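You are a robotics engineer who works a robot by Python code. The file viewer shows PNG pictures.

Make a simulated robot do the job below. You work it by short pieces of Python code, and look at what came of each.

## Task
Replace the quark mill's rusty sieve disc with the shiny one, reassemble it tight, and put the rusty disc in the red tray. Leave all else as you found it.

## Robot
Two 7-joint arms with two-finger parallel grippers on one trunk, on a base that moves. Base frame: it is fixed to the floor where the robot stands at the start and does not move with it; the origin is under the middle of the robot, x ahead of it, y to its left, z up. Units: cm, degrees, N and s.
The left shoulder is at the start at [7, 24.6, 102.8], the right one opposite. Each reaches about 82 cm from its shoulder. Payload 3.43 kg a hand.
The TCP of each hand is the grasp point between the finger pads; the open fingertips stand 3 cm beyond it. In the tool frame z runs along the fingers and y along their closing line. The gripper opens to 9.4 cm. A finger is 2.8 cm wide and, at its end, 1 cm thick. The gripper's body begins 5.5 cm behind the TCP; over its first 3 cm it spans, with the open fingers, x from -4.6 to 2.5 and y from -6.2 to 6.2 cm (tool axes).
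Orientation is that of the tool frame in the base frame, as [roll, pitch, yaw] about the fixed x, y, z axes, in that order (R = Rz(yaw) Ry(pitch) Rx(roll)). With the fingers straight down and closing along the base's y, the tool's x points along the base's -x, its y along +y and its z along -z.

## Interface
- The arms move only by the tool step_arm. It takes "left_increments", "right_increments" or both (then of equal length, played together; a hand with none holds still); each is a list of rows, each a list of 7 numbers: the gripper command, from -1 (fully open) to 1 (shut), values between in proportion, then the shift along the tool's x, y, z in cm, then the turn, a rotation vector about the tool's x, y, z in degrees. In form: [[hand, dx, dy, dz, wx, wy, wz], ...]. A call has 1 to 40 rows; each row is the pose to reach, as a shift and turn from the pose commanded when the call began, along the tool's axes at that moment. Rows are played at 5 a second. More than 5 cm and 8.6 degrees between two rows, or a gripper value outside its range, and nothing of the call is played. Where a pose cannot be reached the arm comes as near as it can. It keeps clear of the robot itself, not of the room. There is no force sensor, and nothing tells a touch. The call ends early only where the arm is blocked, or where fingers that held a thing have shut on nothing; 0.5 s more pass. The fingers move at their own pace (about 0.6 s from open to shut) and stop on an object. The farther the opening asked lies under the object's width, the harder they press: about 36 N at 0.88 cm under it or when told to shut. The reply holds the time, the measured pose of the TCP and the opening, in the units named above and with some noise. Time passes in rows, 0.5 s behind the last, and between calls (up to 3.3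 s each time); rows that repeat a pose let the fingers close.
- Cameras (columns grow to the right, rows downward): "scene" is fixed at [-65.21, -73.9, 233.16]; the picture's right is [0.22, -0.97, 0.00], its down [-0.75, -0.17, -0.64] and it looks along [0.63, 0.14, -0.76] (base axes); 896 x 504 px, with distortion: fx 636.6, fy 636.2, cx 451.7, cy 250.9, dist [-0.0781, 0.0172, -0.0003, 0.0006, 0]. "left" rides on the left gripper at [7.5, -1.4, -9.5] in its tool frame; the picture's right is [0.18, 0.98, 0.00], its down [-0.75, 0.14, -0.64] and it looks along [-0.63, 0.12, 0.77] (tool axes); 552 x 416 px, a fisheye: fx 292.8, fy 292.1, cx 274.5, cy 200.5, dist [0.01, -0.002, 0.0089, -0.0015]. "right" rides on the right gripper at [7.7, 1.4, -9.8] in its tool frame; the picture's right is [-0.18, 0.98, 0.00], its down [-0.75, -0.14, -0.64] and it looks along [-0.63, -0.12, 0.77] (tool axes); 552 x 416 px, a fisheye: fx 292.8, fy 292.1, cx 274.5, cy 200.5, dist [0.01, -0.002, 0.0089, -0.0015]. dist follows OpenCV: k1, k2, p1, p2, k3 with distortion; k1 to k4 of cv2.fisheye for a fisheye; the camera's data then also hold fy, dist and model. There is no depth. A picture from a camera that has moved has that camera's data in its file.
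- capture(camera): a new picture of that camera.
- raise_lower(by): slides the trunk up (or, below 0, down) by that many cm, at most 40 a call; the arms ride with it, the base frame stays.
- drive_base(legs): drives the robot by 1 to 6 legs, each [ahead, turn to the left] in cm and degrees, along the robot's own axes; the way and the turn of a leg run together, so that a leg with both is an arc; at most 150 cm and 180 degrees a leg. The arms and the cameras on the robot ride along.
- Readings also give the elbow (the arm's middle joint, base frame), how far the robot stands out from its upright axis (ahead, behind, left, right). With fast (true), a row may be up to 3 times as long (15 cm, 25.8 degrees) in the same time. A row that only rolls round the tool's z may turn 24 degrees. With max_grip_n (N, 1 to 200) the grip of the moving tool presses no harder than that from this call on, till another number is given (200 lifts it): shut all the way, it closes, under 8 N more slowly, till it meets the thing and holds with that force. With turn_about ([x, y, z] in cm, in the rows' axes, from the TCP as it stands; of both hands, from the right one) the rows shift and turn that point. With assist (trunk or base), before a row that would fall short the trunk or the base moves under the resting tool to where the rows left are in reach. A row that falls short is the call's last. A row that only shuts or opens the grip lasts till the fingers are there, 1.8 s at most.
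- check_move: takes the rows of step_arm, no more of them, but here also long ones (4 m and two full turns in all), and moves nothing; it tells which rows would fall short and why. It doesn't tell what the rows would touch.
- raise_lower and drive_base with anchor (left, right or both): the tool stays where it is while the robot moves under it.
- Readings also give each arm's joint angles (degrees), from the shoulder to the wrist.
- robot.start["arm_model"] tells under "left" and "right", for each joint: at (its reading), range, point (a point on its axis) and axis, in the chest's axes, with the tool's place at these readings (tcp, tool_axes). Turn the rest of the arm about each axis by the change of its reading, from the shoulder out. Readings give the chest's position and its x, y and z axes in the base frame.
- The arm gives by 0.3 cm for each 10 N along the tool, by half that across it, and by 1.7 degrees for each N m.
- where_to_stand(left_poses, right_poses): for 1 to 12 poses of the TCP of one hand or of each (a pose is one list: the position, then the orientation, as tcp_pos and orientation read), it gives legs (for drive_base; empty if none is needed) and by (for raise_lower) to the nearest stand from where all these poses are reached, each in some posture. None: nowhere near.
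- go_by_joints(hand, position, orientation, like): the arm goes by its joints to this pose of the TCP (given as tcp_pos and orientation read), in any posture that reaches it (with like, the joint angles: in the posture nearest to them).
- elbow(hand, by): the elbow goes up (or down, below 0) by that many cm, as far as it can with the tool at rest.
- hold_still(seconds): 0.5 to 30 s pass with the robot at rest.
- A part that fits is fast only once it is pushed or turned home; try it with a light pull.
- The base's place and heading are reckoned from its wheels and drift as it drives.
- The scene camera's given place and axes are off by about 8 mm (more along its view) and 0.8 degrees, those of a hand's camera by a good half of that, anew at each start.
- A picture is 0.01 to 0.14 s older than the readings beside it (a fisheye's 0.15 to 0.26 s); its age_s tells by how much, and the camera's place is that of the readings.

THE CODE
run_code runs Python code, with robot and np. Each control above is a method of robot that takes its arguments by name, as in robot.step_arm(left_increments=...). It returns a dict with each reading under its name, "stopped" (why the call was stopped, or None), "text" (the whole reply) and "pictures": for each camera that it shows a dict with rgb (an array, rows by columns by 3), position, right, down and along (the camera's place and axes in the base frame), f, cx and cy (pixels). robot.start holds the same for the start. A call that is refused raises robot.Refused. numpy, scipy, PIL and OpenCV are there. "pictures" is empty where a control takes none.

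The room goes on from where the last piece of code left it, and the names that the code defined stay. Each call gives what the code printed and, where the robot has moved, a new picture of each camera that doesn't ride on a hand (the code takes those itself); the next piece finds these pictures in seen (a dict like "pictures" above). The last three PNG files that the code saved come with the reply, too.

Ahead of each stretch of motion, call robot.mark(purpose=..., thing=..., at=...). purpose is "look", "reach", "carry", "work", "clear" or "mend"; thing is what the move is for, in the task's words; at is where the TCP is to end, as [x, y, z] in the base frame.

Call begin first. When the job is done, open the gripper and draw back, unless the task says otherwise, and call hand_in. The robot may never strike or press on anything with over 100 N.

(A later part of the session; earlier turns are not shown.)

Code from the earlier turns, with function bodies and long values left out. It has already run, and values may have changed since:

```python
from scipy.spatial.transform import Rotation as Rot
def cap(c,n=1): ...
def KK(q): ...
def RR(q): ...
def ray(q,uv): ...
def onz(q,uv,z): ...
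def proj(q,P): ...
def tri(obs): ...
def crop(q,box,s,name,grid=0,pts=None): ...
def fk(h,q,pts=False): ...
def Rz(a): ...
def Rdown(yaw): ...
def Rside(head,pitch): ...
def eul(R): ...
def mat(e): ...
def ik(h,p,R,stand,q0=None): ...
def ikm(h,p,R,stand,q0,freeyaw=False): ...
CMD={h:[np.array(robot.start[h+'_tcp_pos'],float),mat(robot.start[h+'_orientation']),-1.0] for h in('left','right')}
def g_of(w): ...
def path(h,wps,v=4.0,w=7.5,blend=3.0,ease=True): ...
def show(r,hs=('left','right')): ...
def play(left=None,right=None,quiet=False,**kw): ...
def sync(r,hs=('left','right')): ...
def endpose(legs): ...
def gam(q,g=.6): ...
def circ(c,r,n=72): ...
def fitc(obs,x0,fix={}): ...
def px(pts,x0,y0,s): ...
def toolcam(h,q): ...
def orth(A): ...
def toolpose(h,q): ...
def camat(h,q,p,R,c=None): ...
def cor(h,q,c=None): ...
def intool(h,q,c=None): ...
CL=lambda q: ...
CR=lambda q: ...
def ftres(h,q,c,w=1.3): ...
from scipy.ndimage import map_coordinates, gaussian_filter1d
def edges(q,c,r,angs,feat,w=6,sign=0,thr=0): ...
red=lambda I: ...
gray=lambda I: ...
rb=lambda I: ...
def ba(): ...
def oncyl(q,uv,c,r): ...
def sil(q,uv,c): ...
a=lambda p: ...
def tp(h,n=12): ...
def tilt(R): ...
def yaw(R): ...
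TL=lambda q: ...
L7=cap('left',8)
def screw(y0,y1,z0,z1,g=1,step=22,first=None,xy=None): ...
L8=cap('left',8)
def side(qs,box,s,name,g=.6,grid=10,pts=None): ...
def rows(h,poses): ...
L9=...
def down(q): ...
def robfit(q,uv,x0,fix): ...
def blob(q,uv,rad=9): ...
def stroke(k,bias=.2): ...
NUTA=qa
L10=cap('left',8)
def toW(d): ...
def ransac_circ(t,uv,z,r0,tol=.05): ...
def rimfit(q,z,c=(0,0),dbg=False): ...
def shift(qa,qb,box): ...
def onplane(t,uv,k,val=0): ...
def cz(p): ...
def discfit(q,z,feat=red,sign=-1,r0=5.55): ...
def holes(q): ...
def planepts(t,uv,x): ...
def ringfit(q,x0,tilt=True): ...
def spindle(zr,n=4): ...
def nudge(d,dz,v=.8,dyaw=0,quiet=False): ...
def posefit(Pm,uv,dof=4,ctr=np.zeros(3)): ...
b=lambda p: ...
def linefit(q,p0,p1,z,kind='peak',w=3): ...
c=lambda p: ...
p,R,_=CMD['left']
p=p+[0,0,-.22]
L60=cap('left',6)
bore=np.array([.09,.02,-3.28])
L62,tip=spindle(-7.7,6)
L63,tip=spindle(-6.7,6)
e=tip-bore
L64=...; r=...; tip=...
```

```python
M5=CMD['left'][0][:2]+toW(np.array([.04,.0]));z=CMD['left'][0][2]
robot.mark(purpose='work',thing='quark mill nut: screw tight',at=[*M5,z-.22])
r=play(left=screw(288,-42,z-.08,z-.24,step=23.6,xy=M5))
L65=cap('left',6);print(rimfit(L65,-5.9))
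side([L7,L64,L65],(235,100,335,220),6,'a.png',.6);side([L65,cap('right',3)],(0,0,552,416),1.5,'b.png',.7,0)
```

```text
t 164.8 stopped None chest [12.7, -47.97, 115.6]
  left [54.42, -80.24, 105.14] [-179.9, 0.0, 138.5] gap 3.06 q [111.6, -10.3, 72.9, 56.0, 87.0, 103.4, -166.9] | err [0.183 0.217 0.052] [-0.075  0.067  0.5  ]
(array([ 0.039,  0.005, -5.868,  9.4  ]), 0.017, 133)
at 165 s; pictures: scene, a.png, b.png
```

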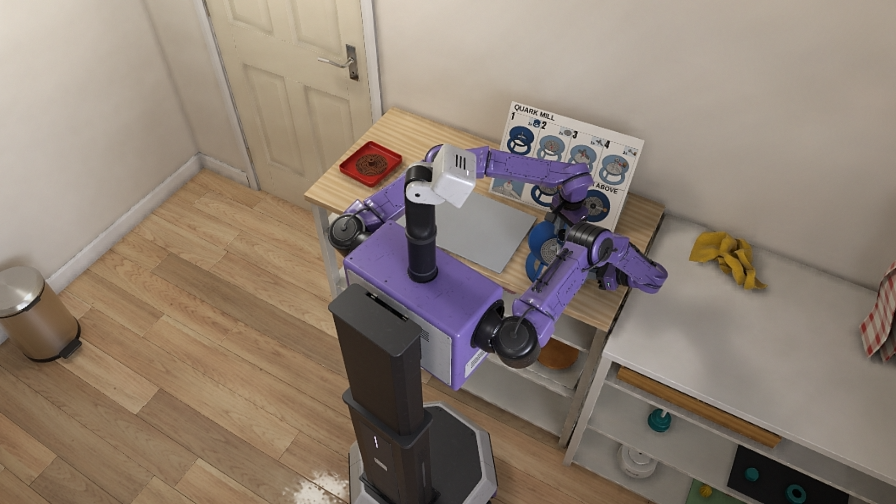

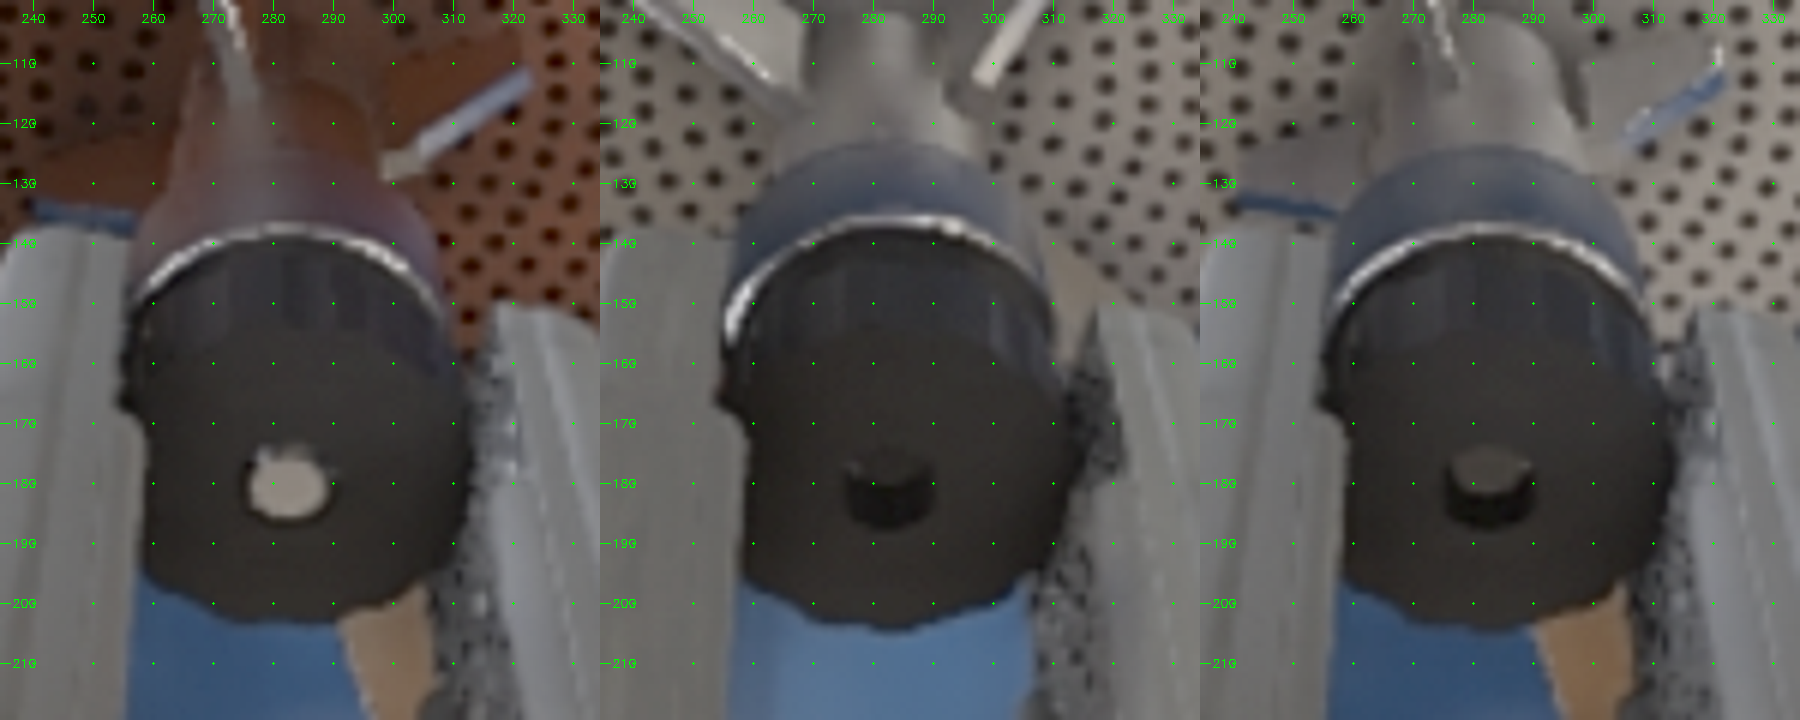

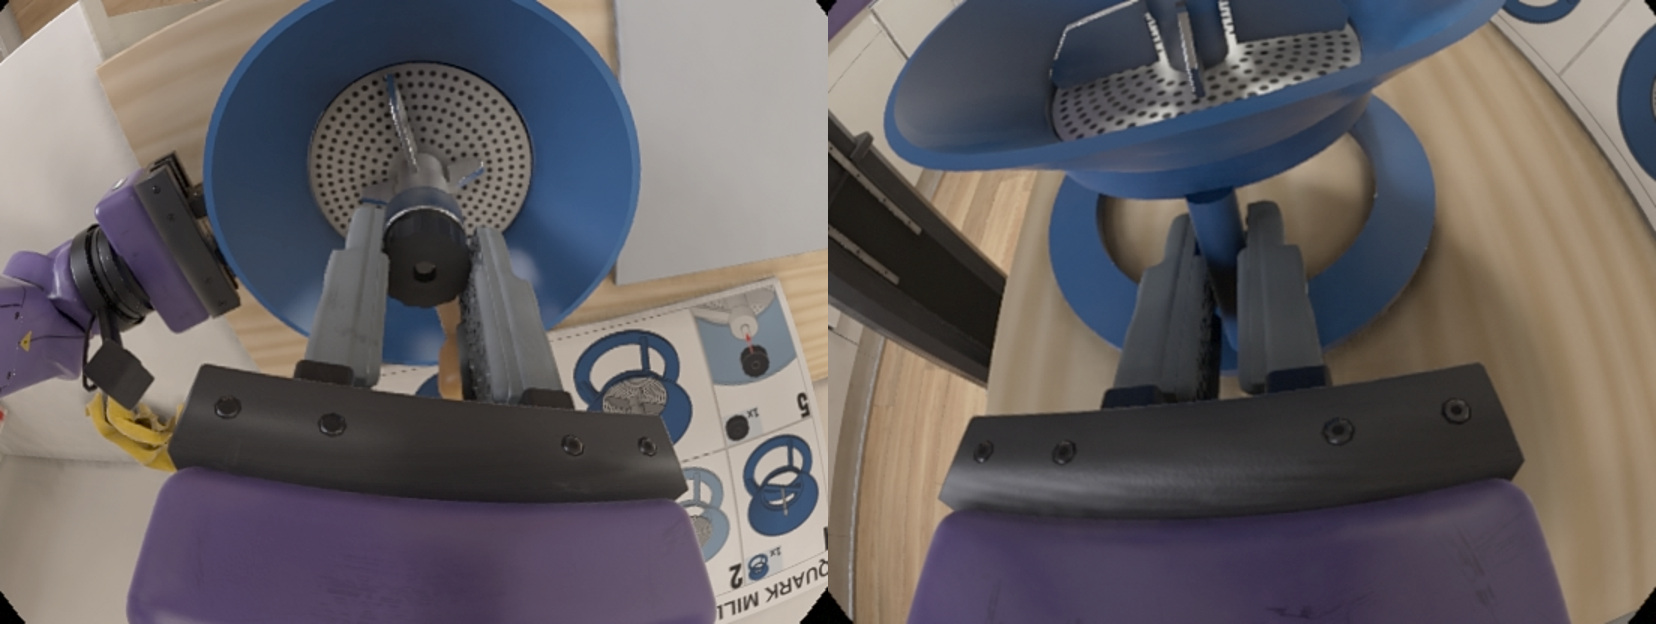

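```python
def regrip(zc,y_from=-42,y_to=288):
    p,R,_=CMD['left']
    back=[(p,R,g_of(4.4))]+screw(y_from,y_to,p[2],zc,g=g_of(4.4),step=23.6,xy=M5)
    return play(left=back+[(back[-1][0],back[-1][1],1)],quiet=True)
M5=M5+[.02,.02]
zs=105.25
for k in (1,2):
    robot.mark(purpose='work',thing='quark mill nut: screw tight',at=[*M5,zs-.13])
    r=regrip(zs)
    if r['stopped']: break
    qa=cap('left',4)
    r=play(left=screw(288,-42,zs,zs-.13,step=23.6,xy=M5))
    qb=cap('left',4);print(rimfit(qa,-5.9),rimfit(qb,-5.8))
    zs-=.115
    if r['stopped']: break
side([L7,L9,qb],(235,100,335,220),6,'a.png',.6)
```

```text
t 172.7 stopped None chest [12.73, -48.1, 115.83]
  left [54.6, -80.41, 104.89] [-180.0, 0.2, 138.3] gap 3.06 q [111.4, -10.1, 72.9, 56.4, 86.8, 102.9, -166.8] | err [ 0.343  0.027 -0.23 ] [-0.133 -0.149  0.3  ]
(array([-0.009, -0.021, -5.749,  9.4  ]), 0.018, 131) (array([-0.048, -0.002, -5.64 ,  9.4  ]), 0.019, 131)
t 180.7 stopped None chest [12.71, -48.11, 115.78]
  left [54.39, -80.35, 104.76] [-180.0, 0.3, 138.2] gap 3.06 q [111.3, -10.0, 72.8, 56.6, 86.8, 102.7, -166.6] | err [ 0.133  0.087 -0.245] [-0.2   -0.223  0.2  ]
(array([ 0.01 ,  0.002, -5.606,  9.4  ]), 0.017, 131) (array([ 0.004,  0.   , -5.497,  9.4  ]), 0.019, 126)
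at 181 s; pictures: scene, a.png
```

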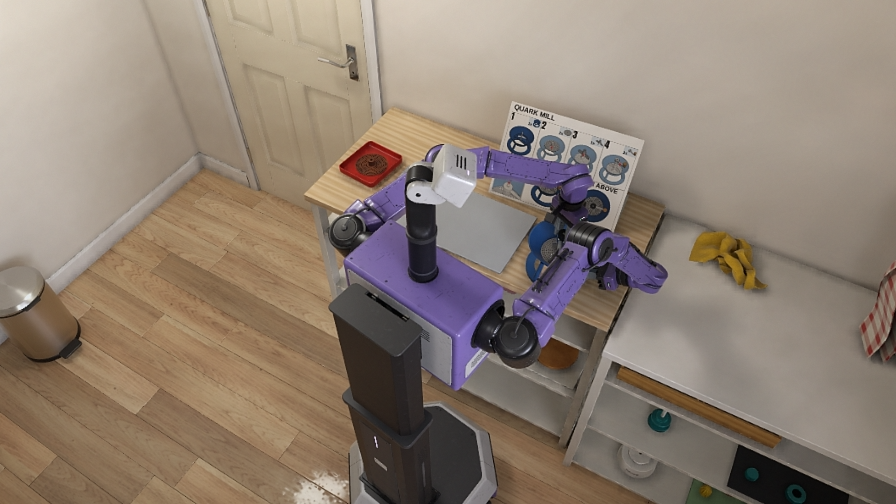

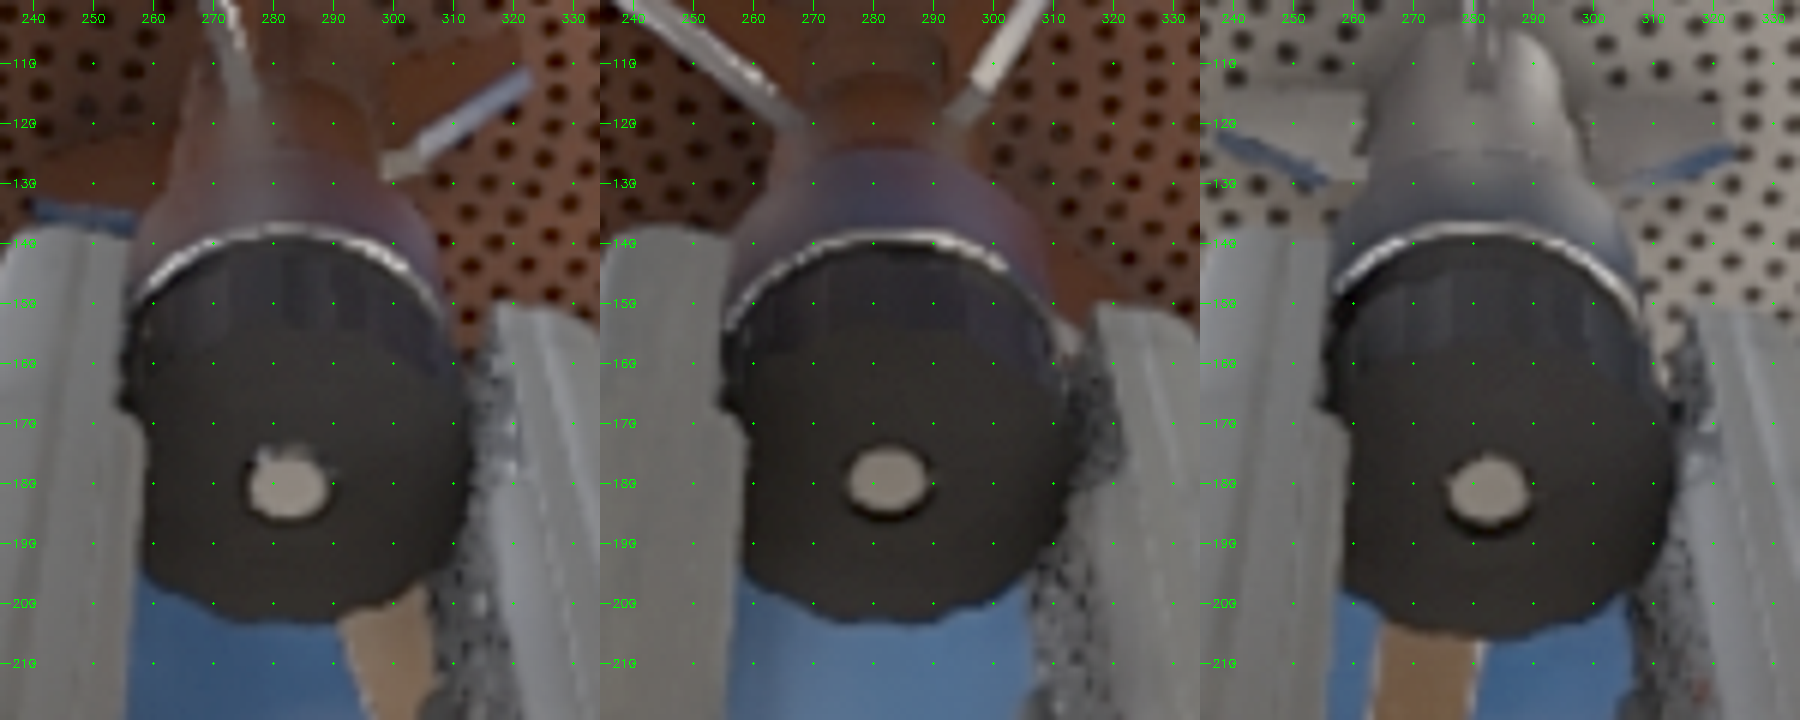

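```python
zs=105.25
robot.mark(purpose='work',thing='quark mill nut: screw tight',at=[*M5,zs-.12])
r=regrip(zs);qa=cap('left',6);Ra=cap('right',4)
r=play(left=screw(288,30,zs,zs-.09,step=22,xy=M5));show(r,['right'])
qb=cap('left',6);Rb=cap('right',4);print(rimfit(qa,-5.7),rimfit(qb,-5.6))
side([L8,qa,qb],(235,100,335,220),6,'a.png',.6);side([qb,Rb],(0,0,552,416),1.5,'b.png',.7,0)
```

```text
t 188.7 stopped None chest [12.86, -48.14, 115.8]
  left [54.74, -80.34, 104.75] [179.9, 0.3, -149.7] gap 3.06 q [111.1, -10.3, 73.0, 55.8, 86.1, 103.6, -95.3] | err [ 0.483  0.097 -0.41 ] [ 0.237 -0.209  0.3  ]
t 188.7 stopped None chest [12.86, -48.14, 115.8]
  right [52.43, -88.21, 92.24] [180.0, -67.2, 74.5] gap 1.36 q [110.6, -0.8, -21.7, 76.4, 116.0, -119.1, 68.9] | err [ 0.159 -0.167  0.254] [ 0.193 -0.053 -0.5  ]
(array([-0.037, -0.038, -5.691,  9.4  ]), 0.02, 132) (array([-0.087, -0.012, -5.605,  9.4  ]), 0.019, 136)
at 189 s; pictures: scene, a.png, b.png
```

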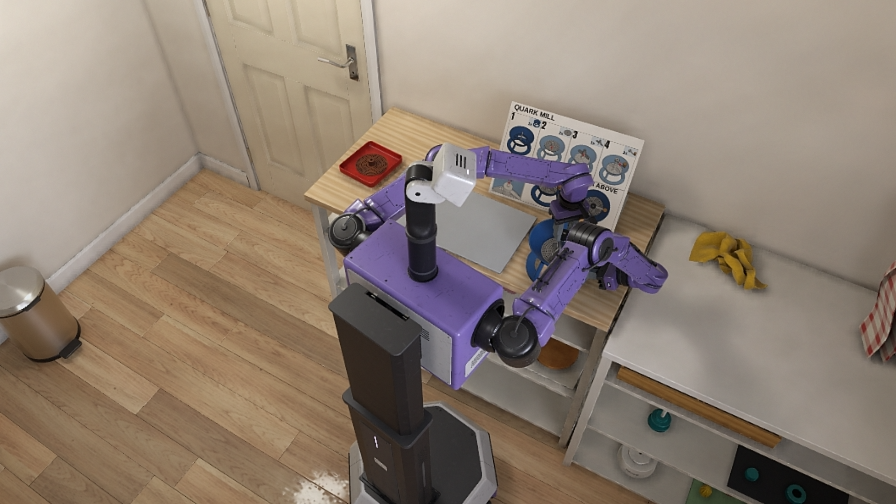

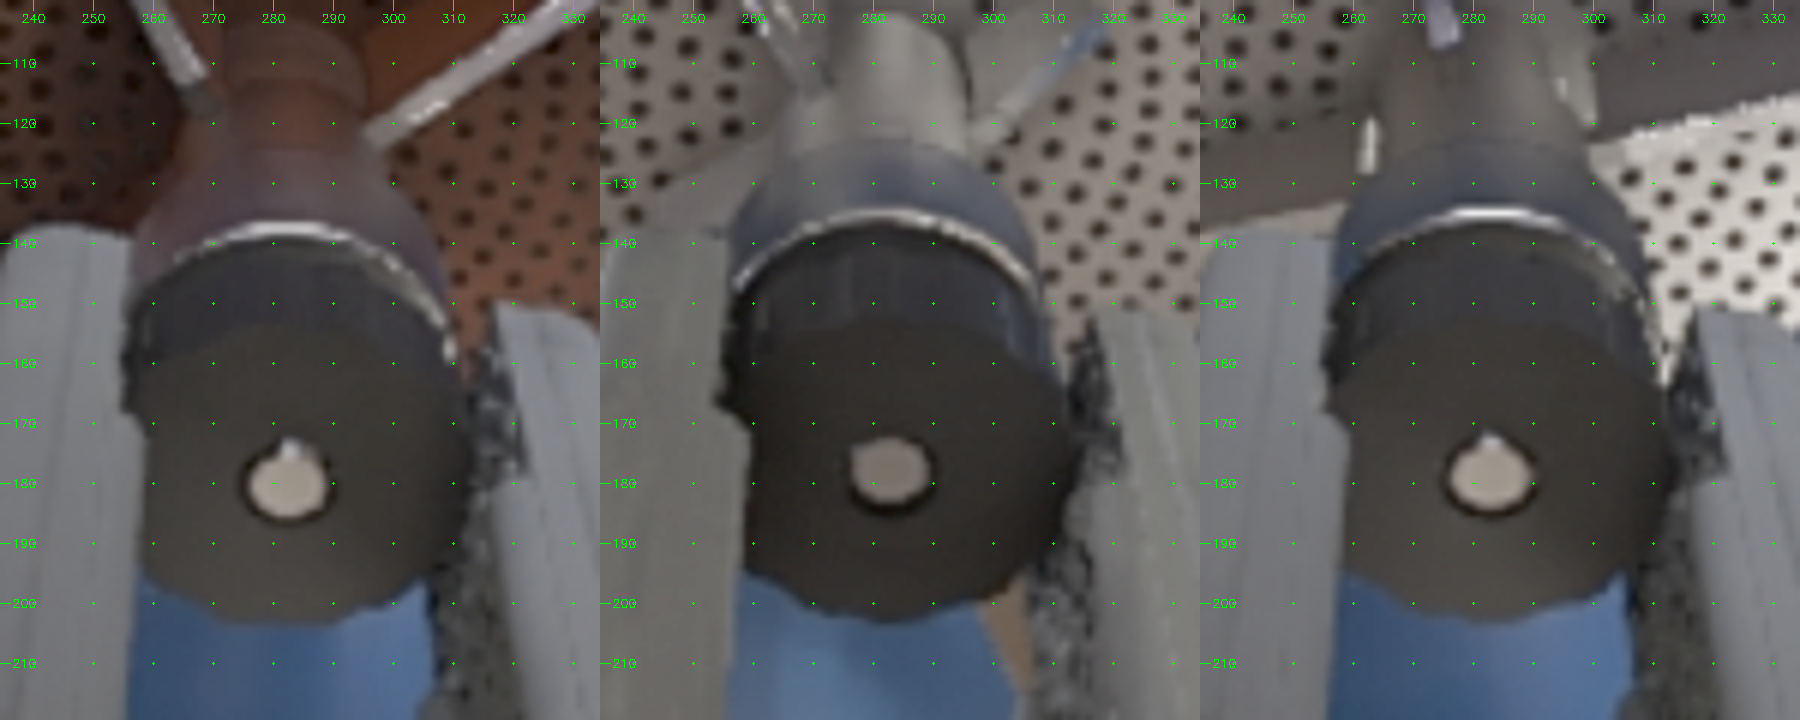

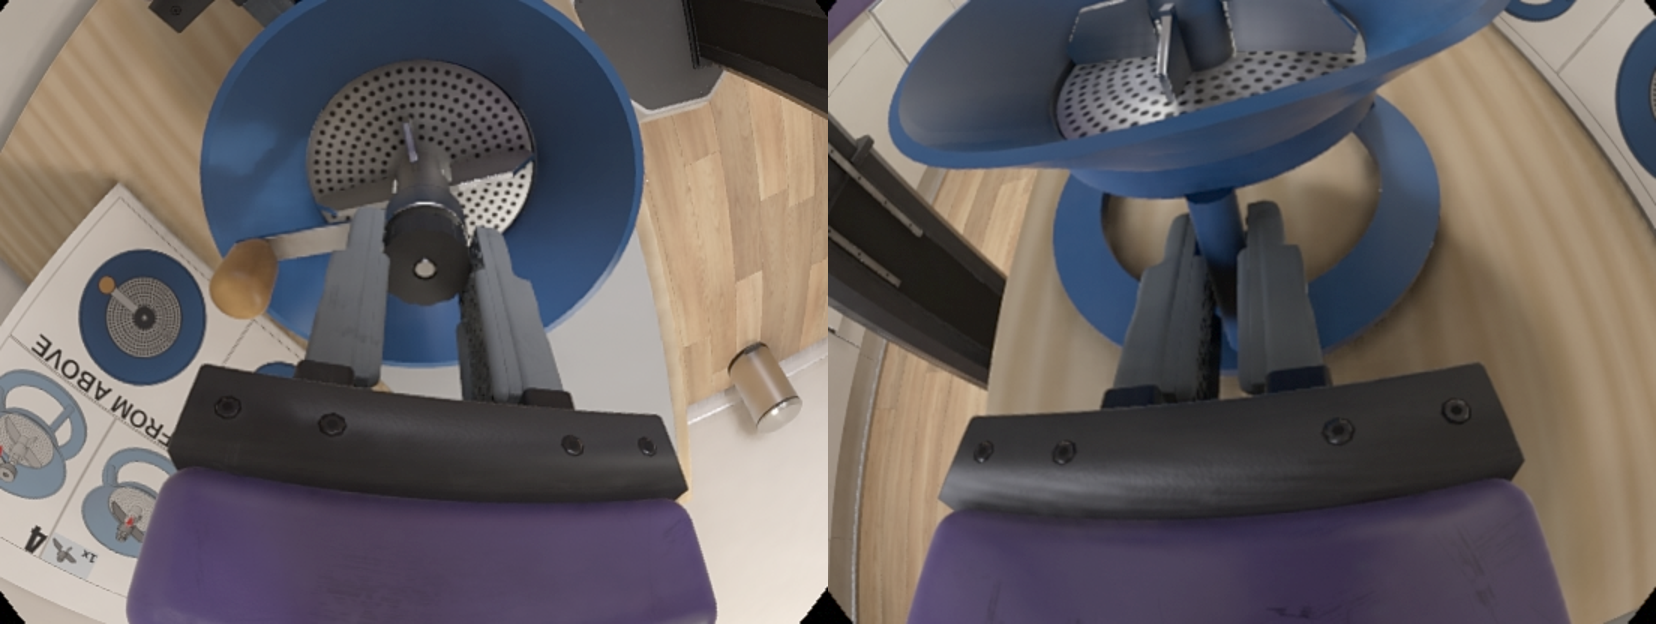

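```python
def tighten(dy,dz=-.008):
    p,R,g=CMD['left'];n=max(2,int(np.ceil(abs(dy)/7)))
    r=play(left=[(p+[0,0,dz*(i+1)/n],Rz(dy*(i+1)/n)@R,1) for i in range(n)]);show(r,['right'])
    q=cap('left',8);qr=cap('right',4);print(rimfit(q,-5.6),blob(q,(282.8,179)),'mill in right cam',shift(Ra,qr,(345,90,420,200)))
    return r,q,qr
T0=qb
r,T1,TR1=tighten(-28)
side([L7,T0,T1],(245,150,325,215),8,'a.png',.6);side([T1,TR1],(0,0,552,416),1.5,'b.png',.7,0)
print(shift(Ra,Rb,(345,90,420,200)))
```

```text
t 190.0 stopped None chest [12.86, -48.08, 115.76]
  left [54.75, -80.38, 104.89] [-179.9, 0.3, -177.8] gap 3.06 q [111.2, -10.2, 72.9, 56.0, 86.3, 103.2, -123.3] | err [ 0.493  0.057 -0.262] [-0.089 -0.303  0.2  ]
t 190.0 stopped None chest [12.86, -48.08, 115.76]
  right [52.43, -88.21, 92.24] [-179.9, -67.2, 74.8] gap 1.36 q [110.6, -0.9, -21.7, 76.5, 116.0, -119.1, 68.9] | err [ 0.159 -0.167  0.254] [ 0.203 -0.015 -0.108]
(array([-0.078, -0.018, -5.582,  9.4  ]), 0.019, 129) (array([282.761, 178.713]), np.float64(96.30603448275863)) mill in right cam (array([ 1.833, -0.075], dtype=float32), 0.995)
(array([ 1.682, -0.089], dtype=float32), 0.994)
at 190 s; pictures: scene, a.png, b.png
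```

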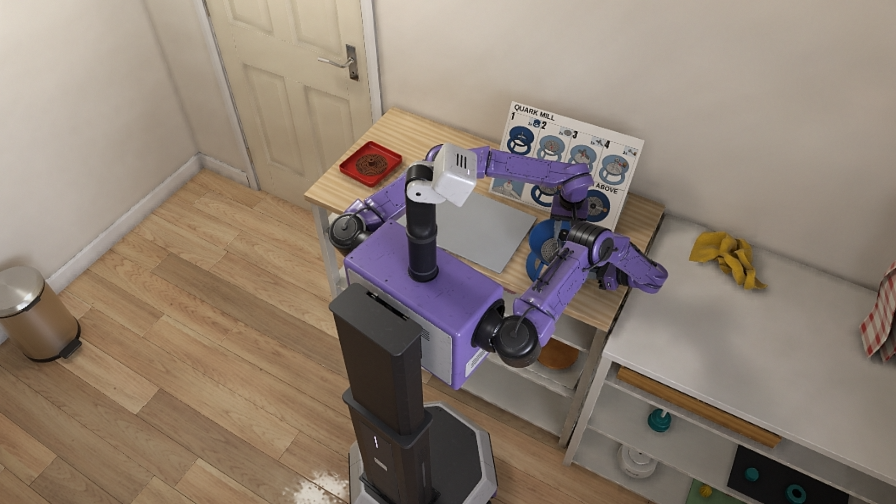

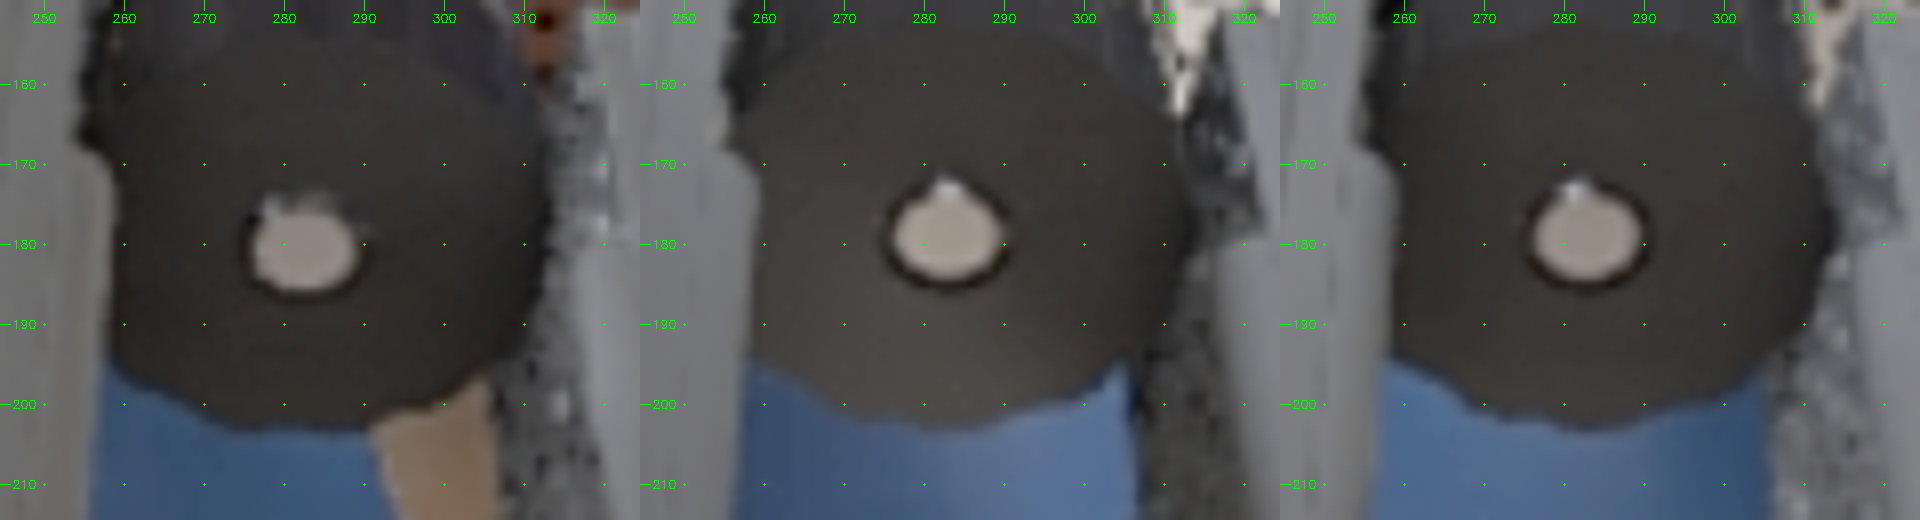

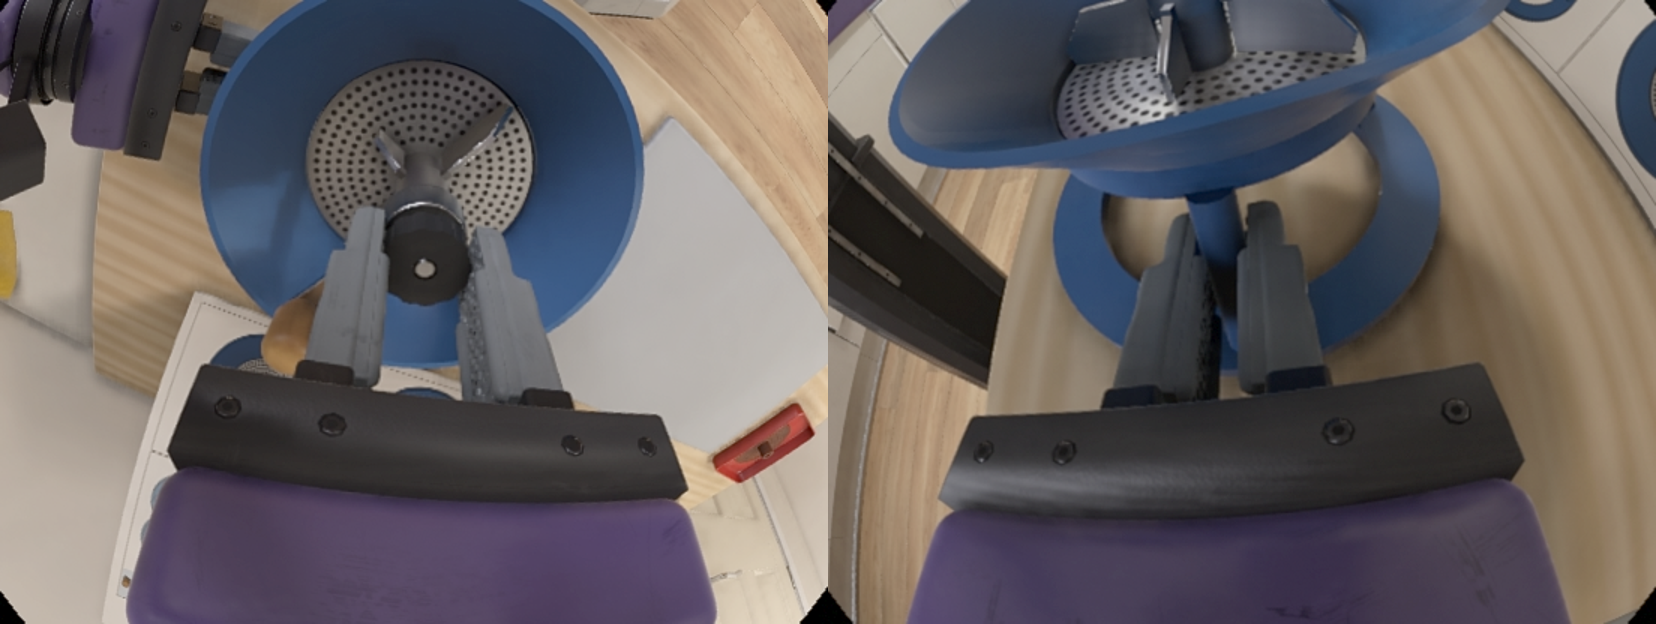

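```python
r,T2,TR2=tighten(-44,-.015)
side([L7,T1,T2],(245,150,325,215),8,'a.png',.6);side([T2,TR2],(0,0,552,416),1.5,'b.png',.7,0)
```

```text
t 191.8 stopped None chest [12.84, -48.13, 115.76]
  left [54.76, -80.52, 104.81] [-179.9, 0.2, 137.9] gap 3.06 q [111.2, -10.1, 72.9, 56.1, 86.7, 102.7, -167.2] | err [ 0.503 -0.083 -0.327] [-0.208 -0.082 -0.1  ]
t 191.8 stopped None chest [12.84, -48.13, 115.76]
  right [52.44, -88.21, 92.24] [-179.9, -67.3, 74.8] gap 1.36 q [110.7, -1.0, -21.7, 76.5, 116.0, -119.0, 68.9] | err [ 0.169 -0.167  0.254] [ 0.3   -0.041 -0.108]
(array([-0.073,  0.01 , -5.576,  9.4  ]), 0.018, 124) (array([282.428, 178.781]), np.float64(98.77370689655173)) mill in right cam (array([ 1.892, -0.156], dtype=float32), 0.994)
at 192 s; pictures: scene, a.png, b.png
```

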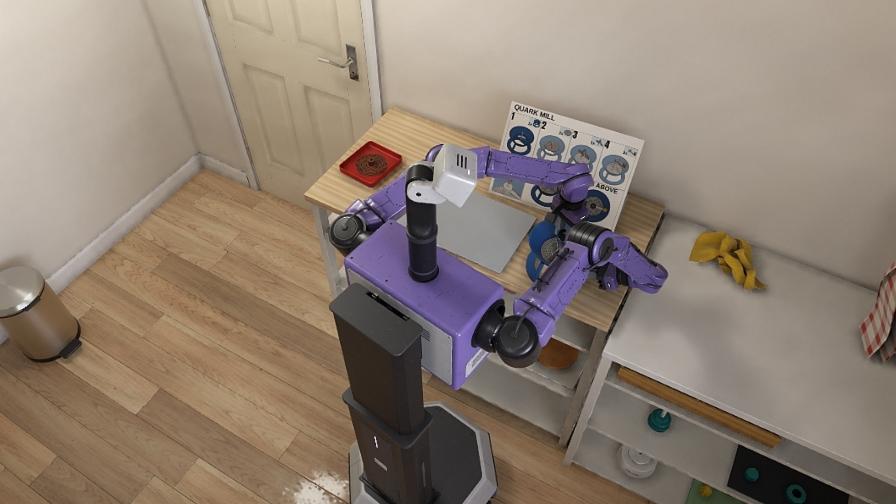

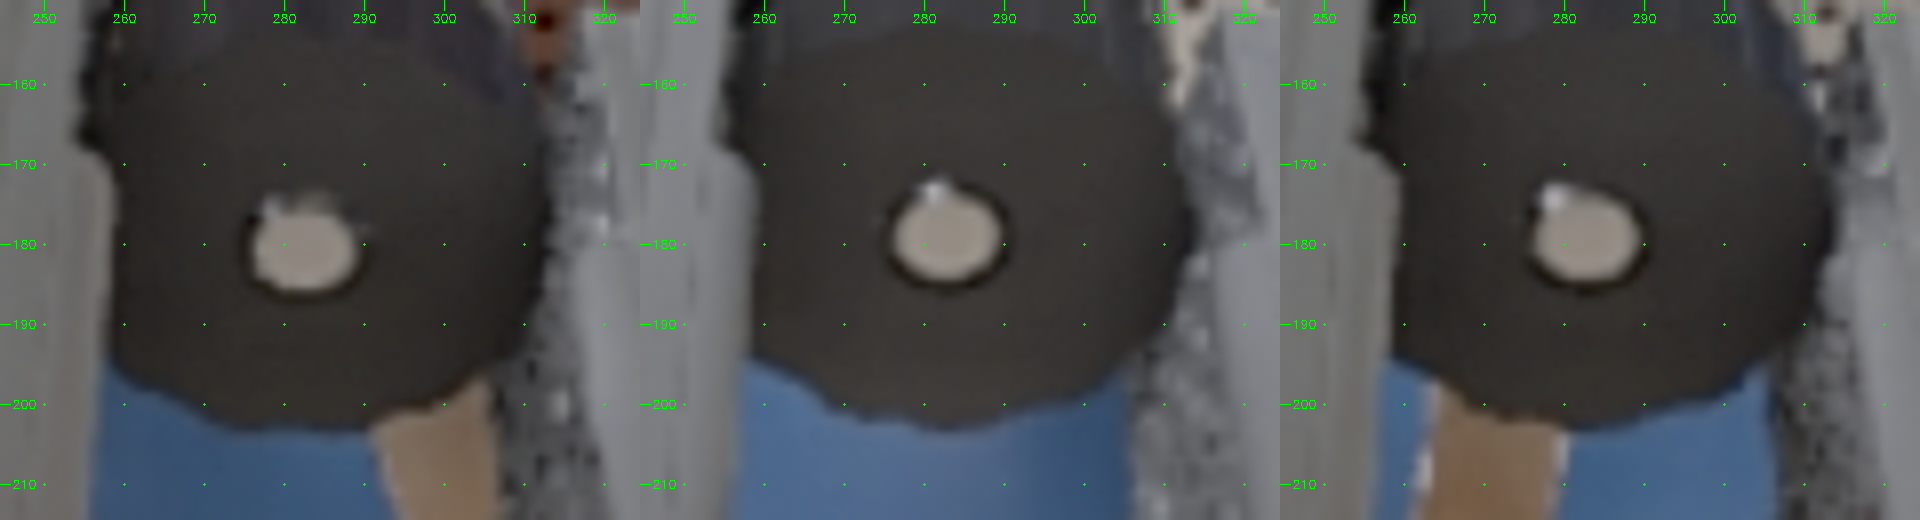

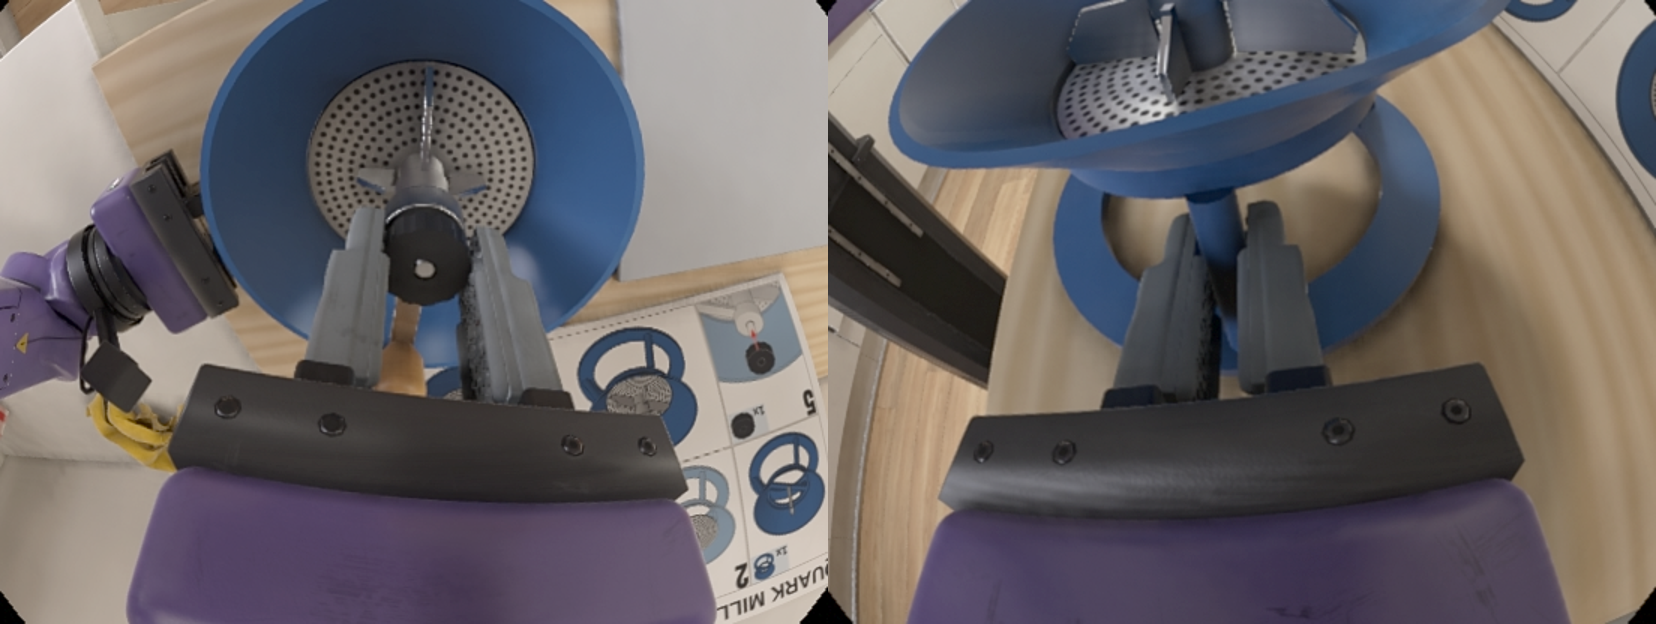

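```python
p,R,_=CMD['left']
r=play(left=[(p,R,g_of(4.4))]+screw(-42,168,p[2],p[2]+.05,g=g_of(4.4),step=23.6,xy=M5))
q=cap('left',4);f=rimfit(q,-5.6)[0];print(f)
p,R,_=CMD['left'];d=f[:2]-[.03,.01]
p=p+np.r_[toW(d*.8) if np.hypot(*d)>.05 else [0,0],np.clip(f[2]+5.58,-.2,.2)]
r=play(left=[(p,R,g_of(4.0)),(p,R,g_of(3.6)),(p,R,1)])
T3=cap('left',8);Ra=cap('right',4);print(rimfit(T3,-5.6))
r,T4,TR4=tighten(-84,-.03)
side([L7,T3,T4],(245,150,325,215),8,'a.png',.6);side([T4,TR4],(0,0,552,416),1.5,'b.png',.7,0)
```

```text
t 194.9 stopped None chest [12.74, -48.28, 115.68]
  left [54.59, -80.38, 105.02] [179.9, -0.1, -11.7] gap 4.46 q [110.6, -10.0, 74.4, 56.0, 84.7, 104.2, 42.8] | err [ 0.333  0.057 -0.167] [-0.118 -0.077  0.3  ]
[ 0.209 -0.115 -5.73   9.4  ]
t 196.6 stopped None chest [12.75, -48.26, 115.69]
  left [54.4, -80.38, 104.85] [179.9, 0.0, -11.7] gap 3.04 q [110.5, -9.7, 74.5, 56.7, 84.6, 103.9, 43.4] | err [ 0.262 -0.071 -0.187] [-0.098  0.021  0.3  ]
(array([ 0.033, -0.019, -5.567,  9.4  ]), 0.018, 113)
t 199.4 stopped None chest [12.78, -48.24, 115.68]
  left [54.45, -80.16, 104.95] [179.9, -0.1, -95.6] gap 3.04 q [110.9, -9.6, 73.7, 56.7, 85.8, 103.4, -40.6] | err [ 0.312  0.149 -0.057] [-0.089  0.11   0.4  ]
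t 199.4 stopped None chest [12.78, -48.24, 115.68]
  right [52.43, -88.21, 92.24] [-179.9, -67.2, 74.8] gap 1.36 q [110.8, -0.9, -21.7, 76.5, 115.9, -119.1, 69.0] | err [ 0.159 -0.167  0.254] [ 0.203 -0.015 -0.108]
(array([ 0.052, -0.005, -5.496,  9.4  ]), 0.011, 102) (array([282.7 , 180.17]), np.float64(99.7314702308627)) mill in right cam (array([-0.026,  0.01 ], dtype=float32), 1.0)
at 199 s; pictures: scene, a.png, b.png
```

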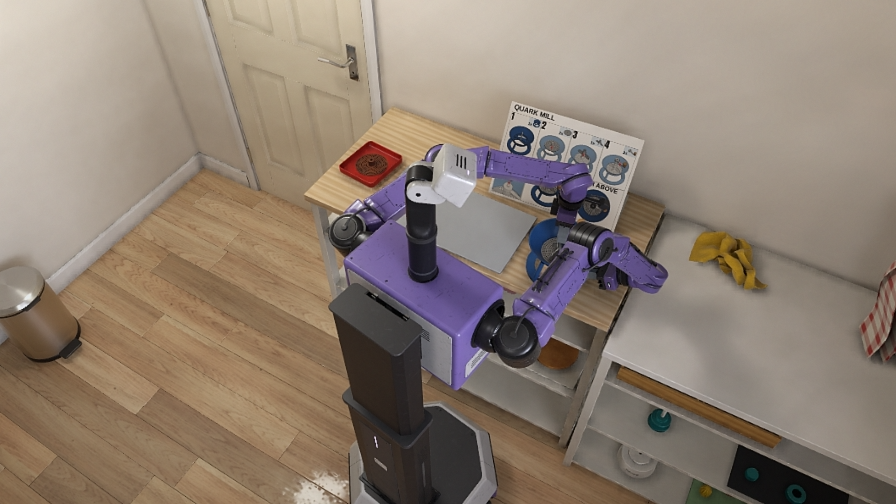

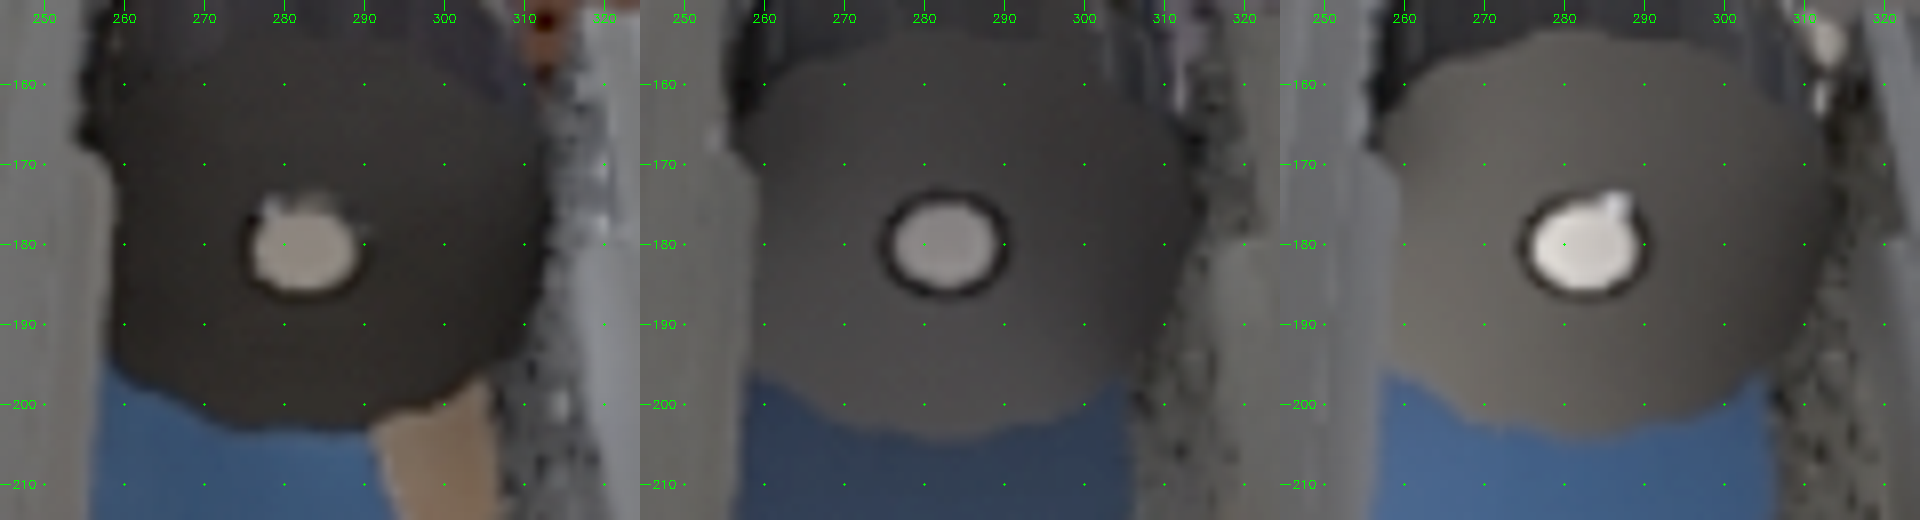

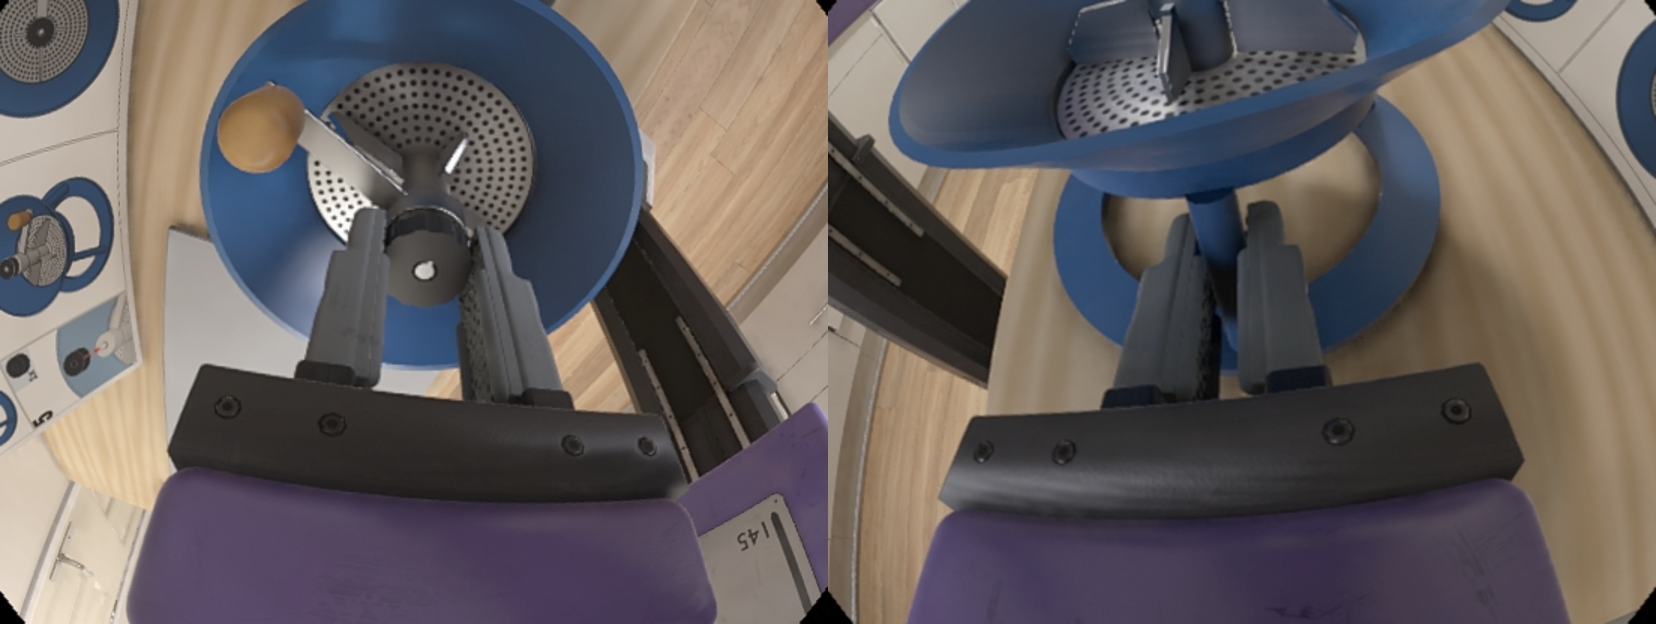

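```python
def yawerr(r): return Rot.from_matrix(mat(r['left_orientation'])@CMD['left'][1].T).as_rotvec(degrees=True)[2]
def silh(q):
    I=q['rgb'].astype(float)[...,2];o=[]
    for u in range(262,302):
        v=np.arange(192,210,.1);g=gaussian_filter1d(map_coordinates(I,[v,u+0*v],order=1),6,order=1);o.append(v[np.abs(g).argmax()])
    return np.array(o)
print('ref',np.std(silh(T3)-silh(T4)))
prev=T4;TS=[]
for i in range(4):
    r,q,qr=tighten(-25,-.008);d=np.std(silh(q)-silh(prev));TS.append((q,qr));print('  yawerr',yawerr(r),'outline change',d)
    prev=q
    if r['stopped'] or yawerr(r)>.9 or abs(shift(Ra,qr,(345,90,420,200))[0][0])>.6 or d>.25: break
side([L7,T4,q],(245,150,325,215),8,'a.png',.6);side([q,qr],(0,0,552,416),1.5,'b.png',.7,0)
```

```text
ref 2.2621892051725956
t 200.8 stopped None chest [12.9, -48.03, 115.63]
  left [54.68, -80.17, 104.7] [179.9, -0.1, -120.4] gap 3.04 q [111.0, -10.0, 73.4, 56.2, 86.0, 103.6, -65.8] | err [ 0.542  0.139 -0.299] [-0.035  0.137  0.6  ]
t 200.8 stopped None chest [12.9, -48.03, 115.63]
  right [52.43, -88.21, 92.24] [-179.9, -67.2, 74.8] gap 1.36 q [110.8, -0.8, -21.7, 76.5, 115.9, -119.2, 69.0] | err [ 0.159 -0.167  0.254] [ 0.203 -0.015 -0.108]
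(array([ 0.048, -0.031, -5.539,  9.4  ]), 0.019, 120) (array([282.653, 180.495]), np.float64(96.75258701787394)) mill in right cam (array([-0.006,  0.015], dtype=float32), 1.0)
  yawerr 0.5999124289189733 outline change 0.6976343956543031
at 201 s; pictures: scene, a.png, b.png
```

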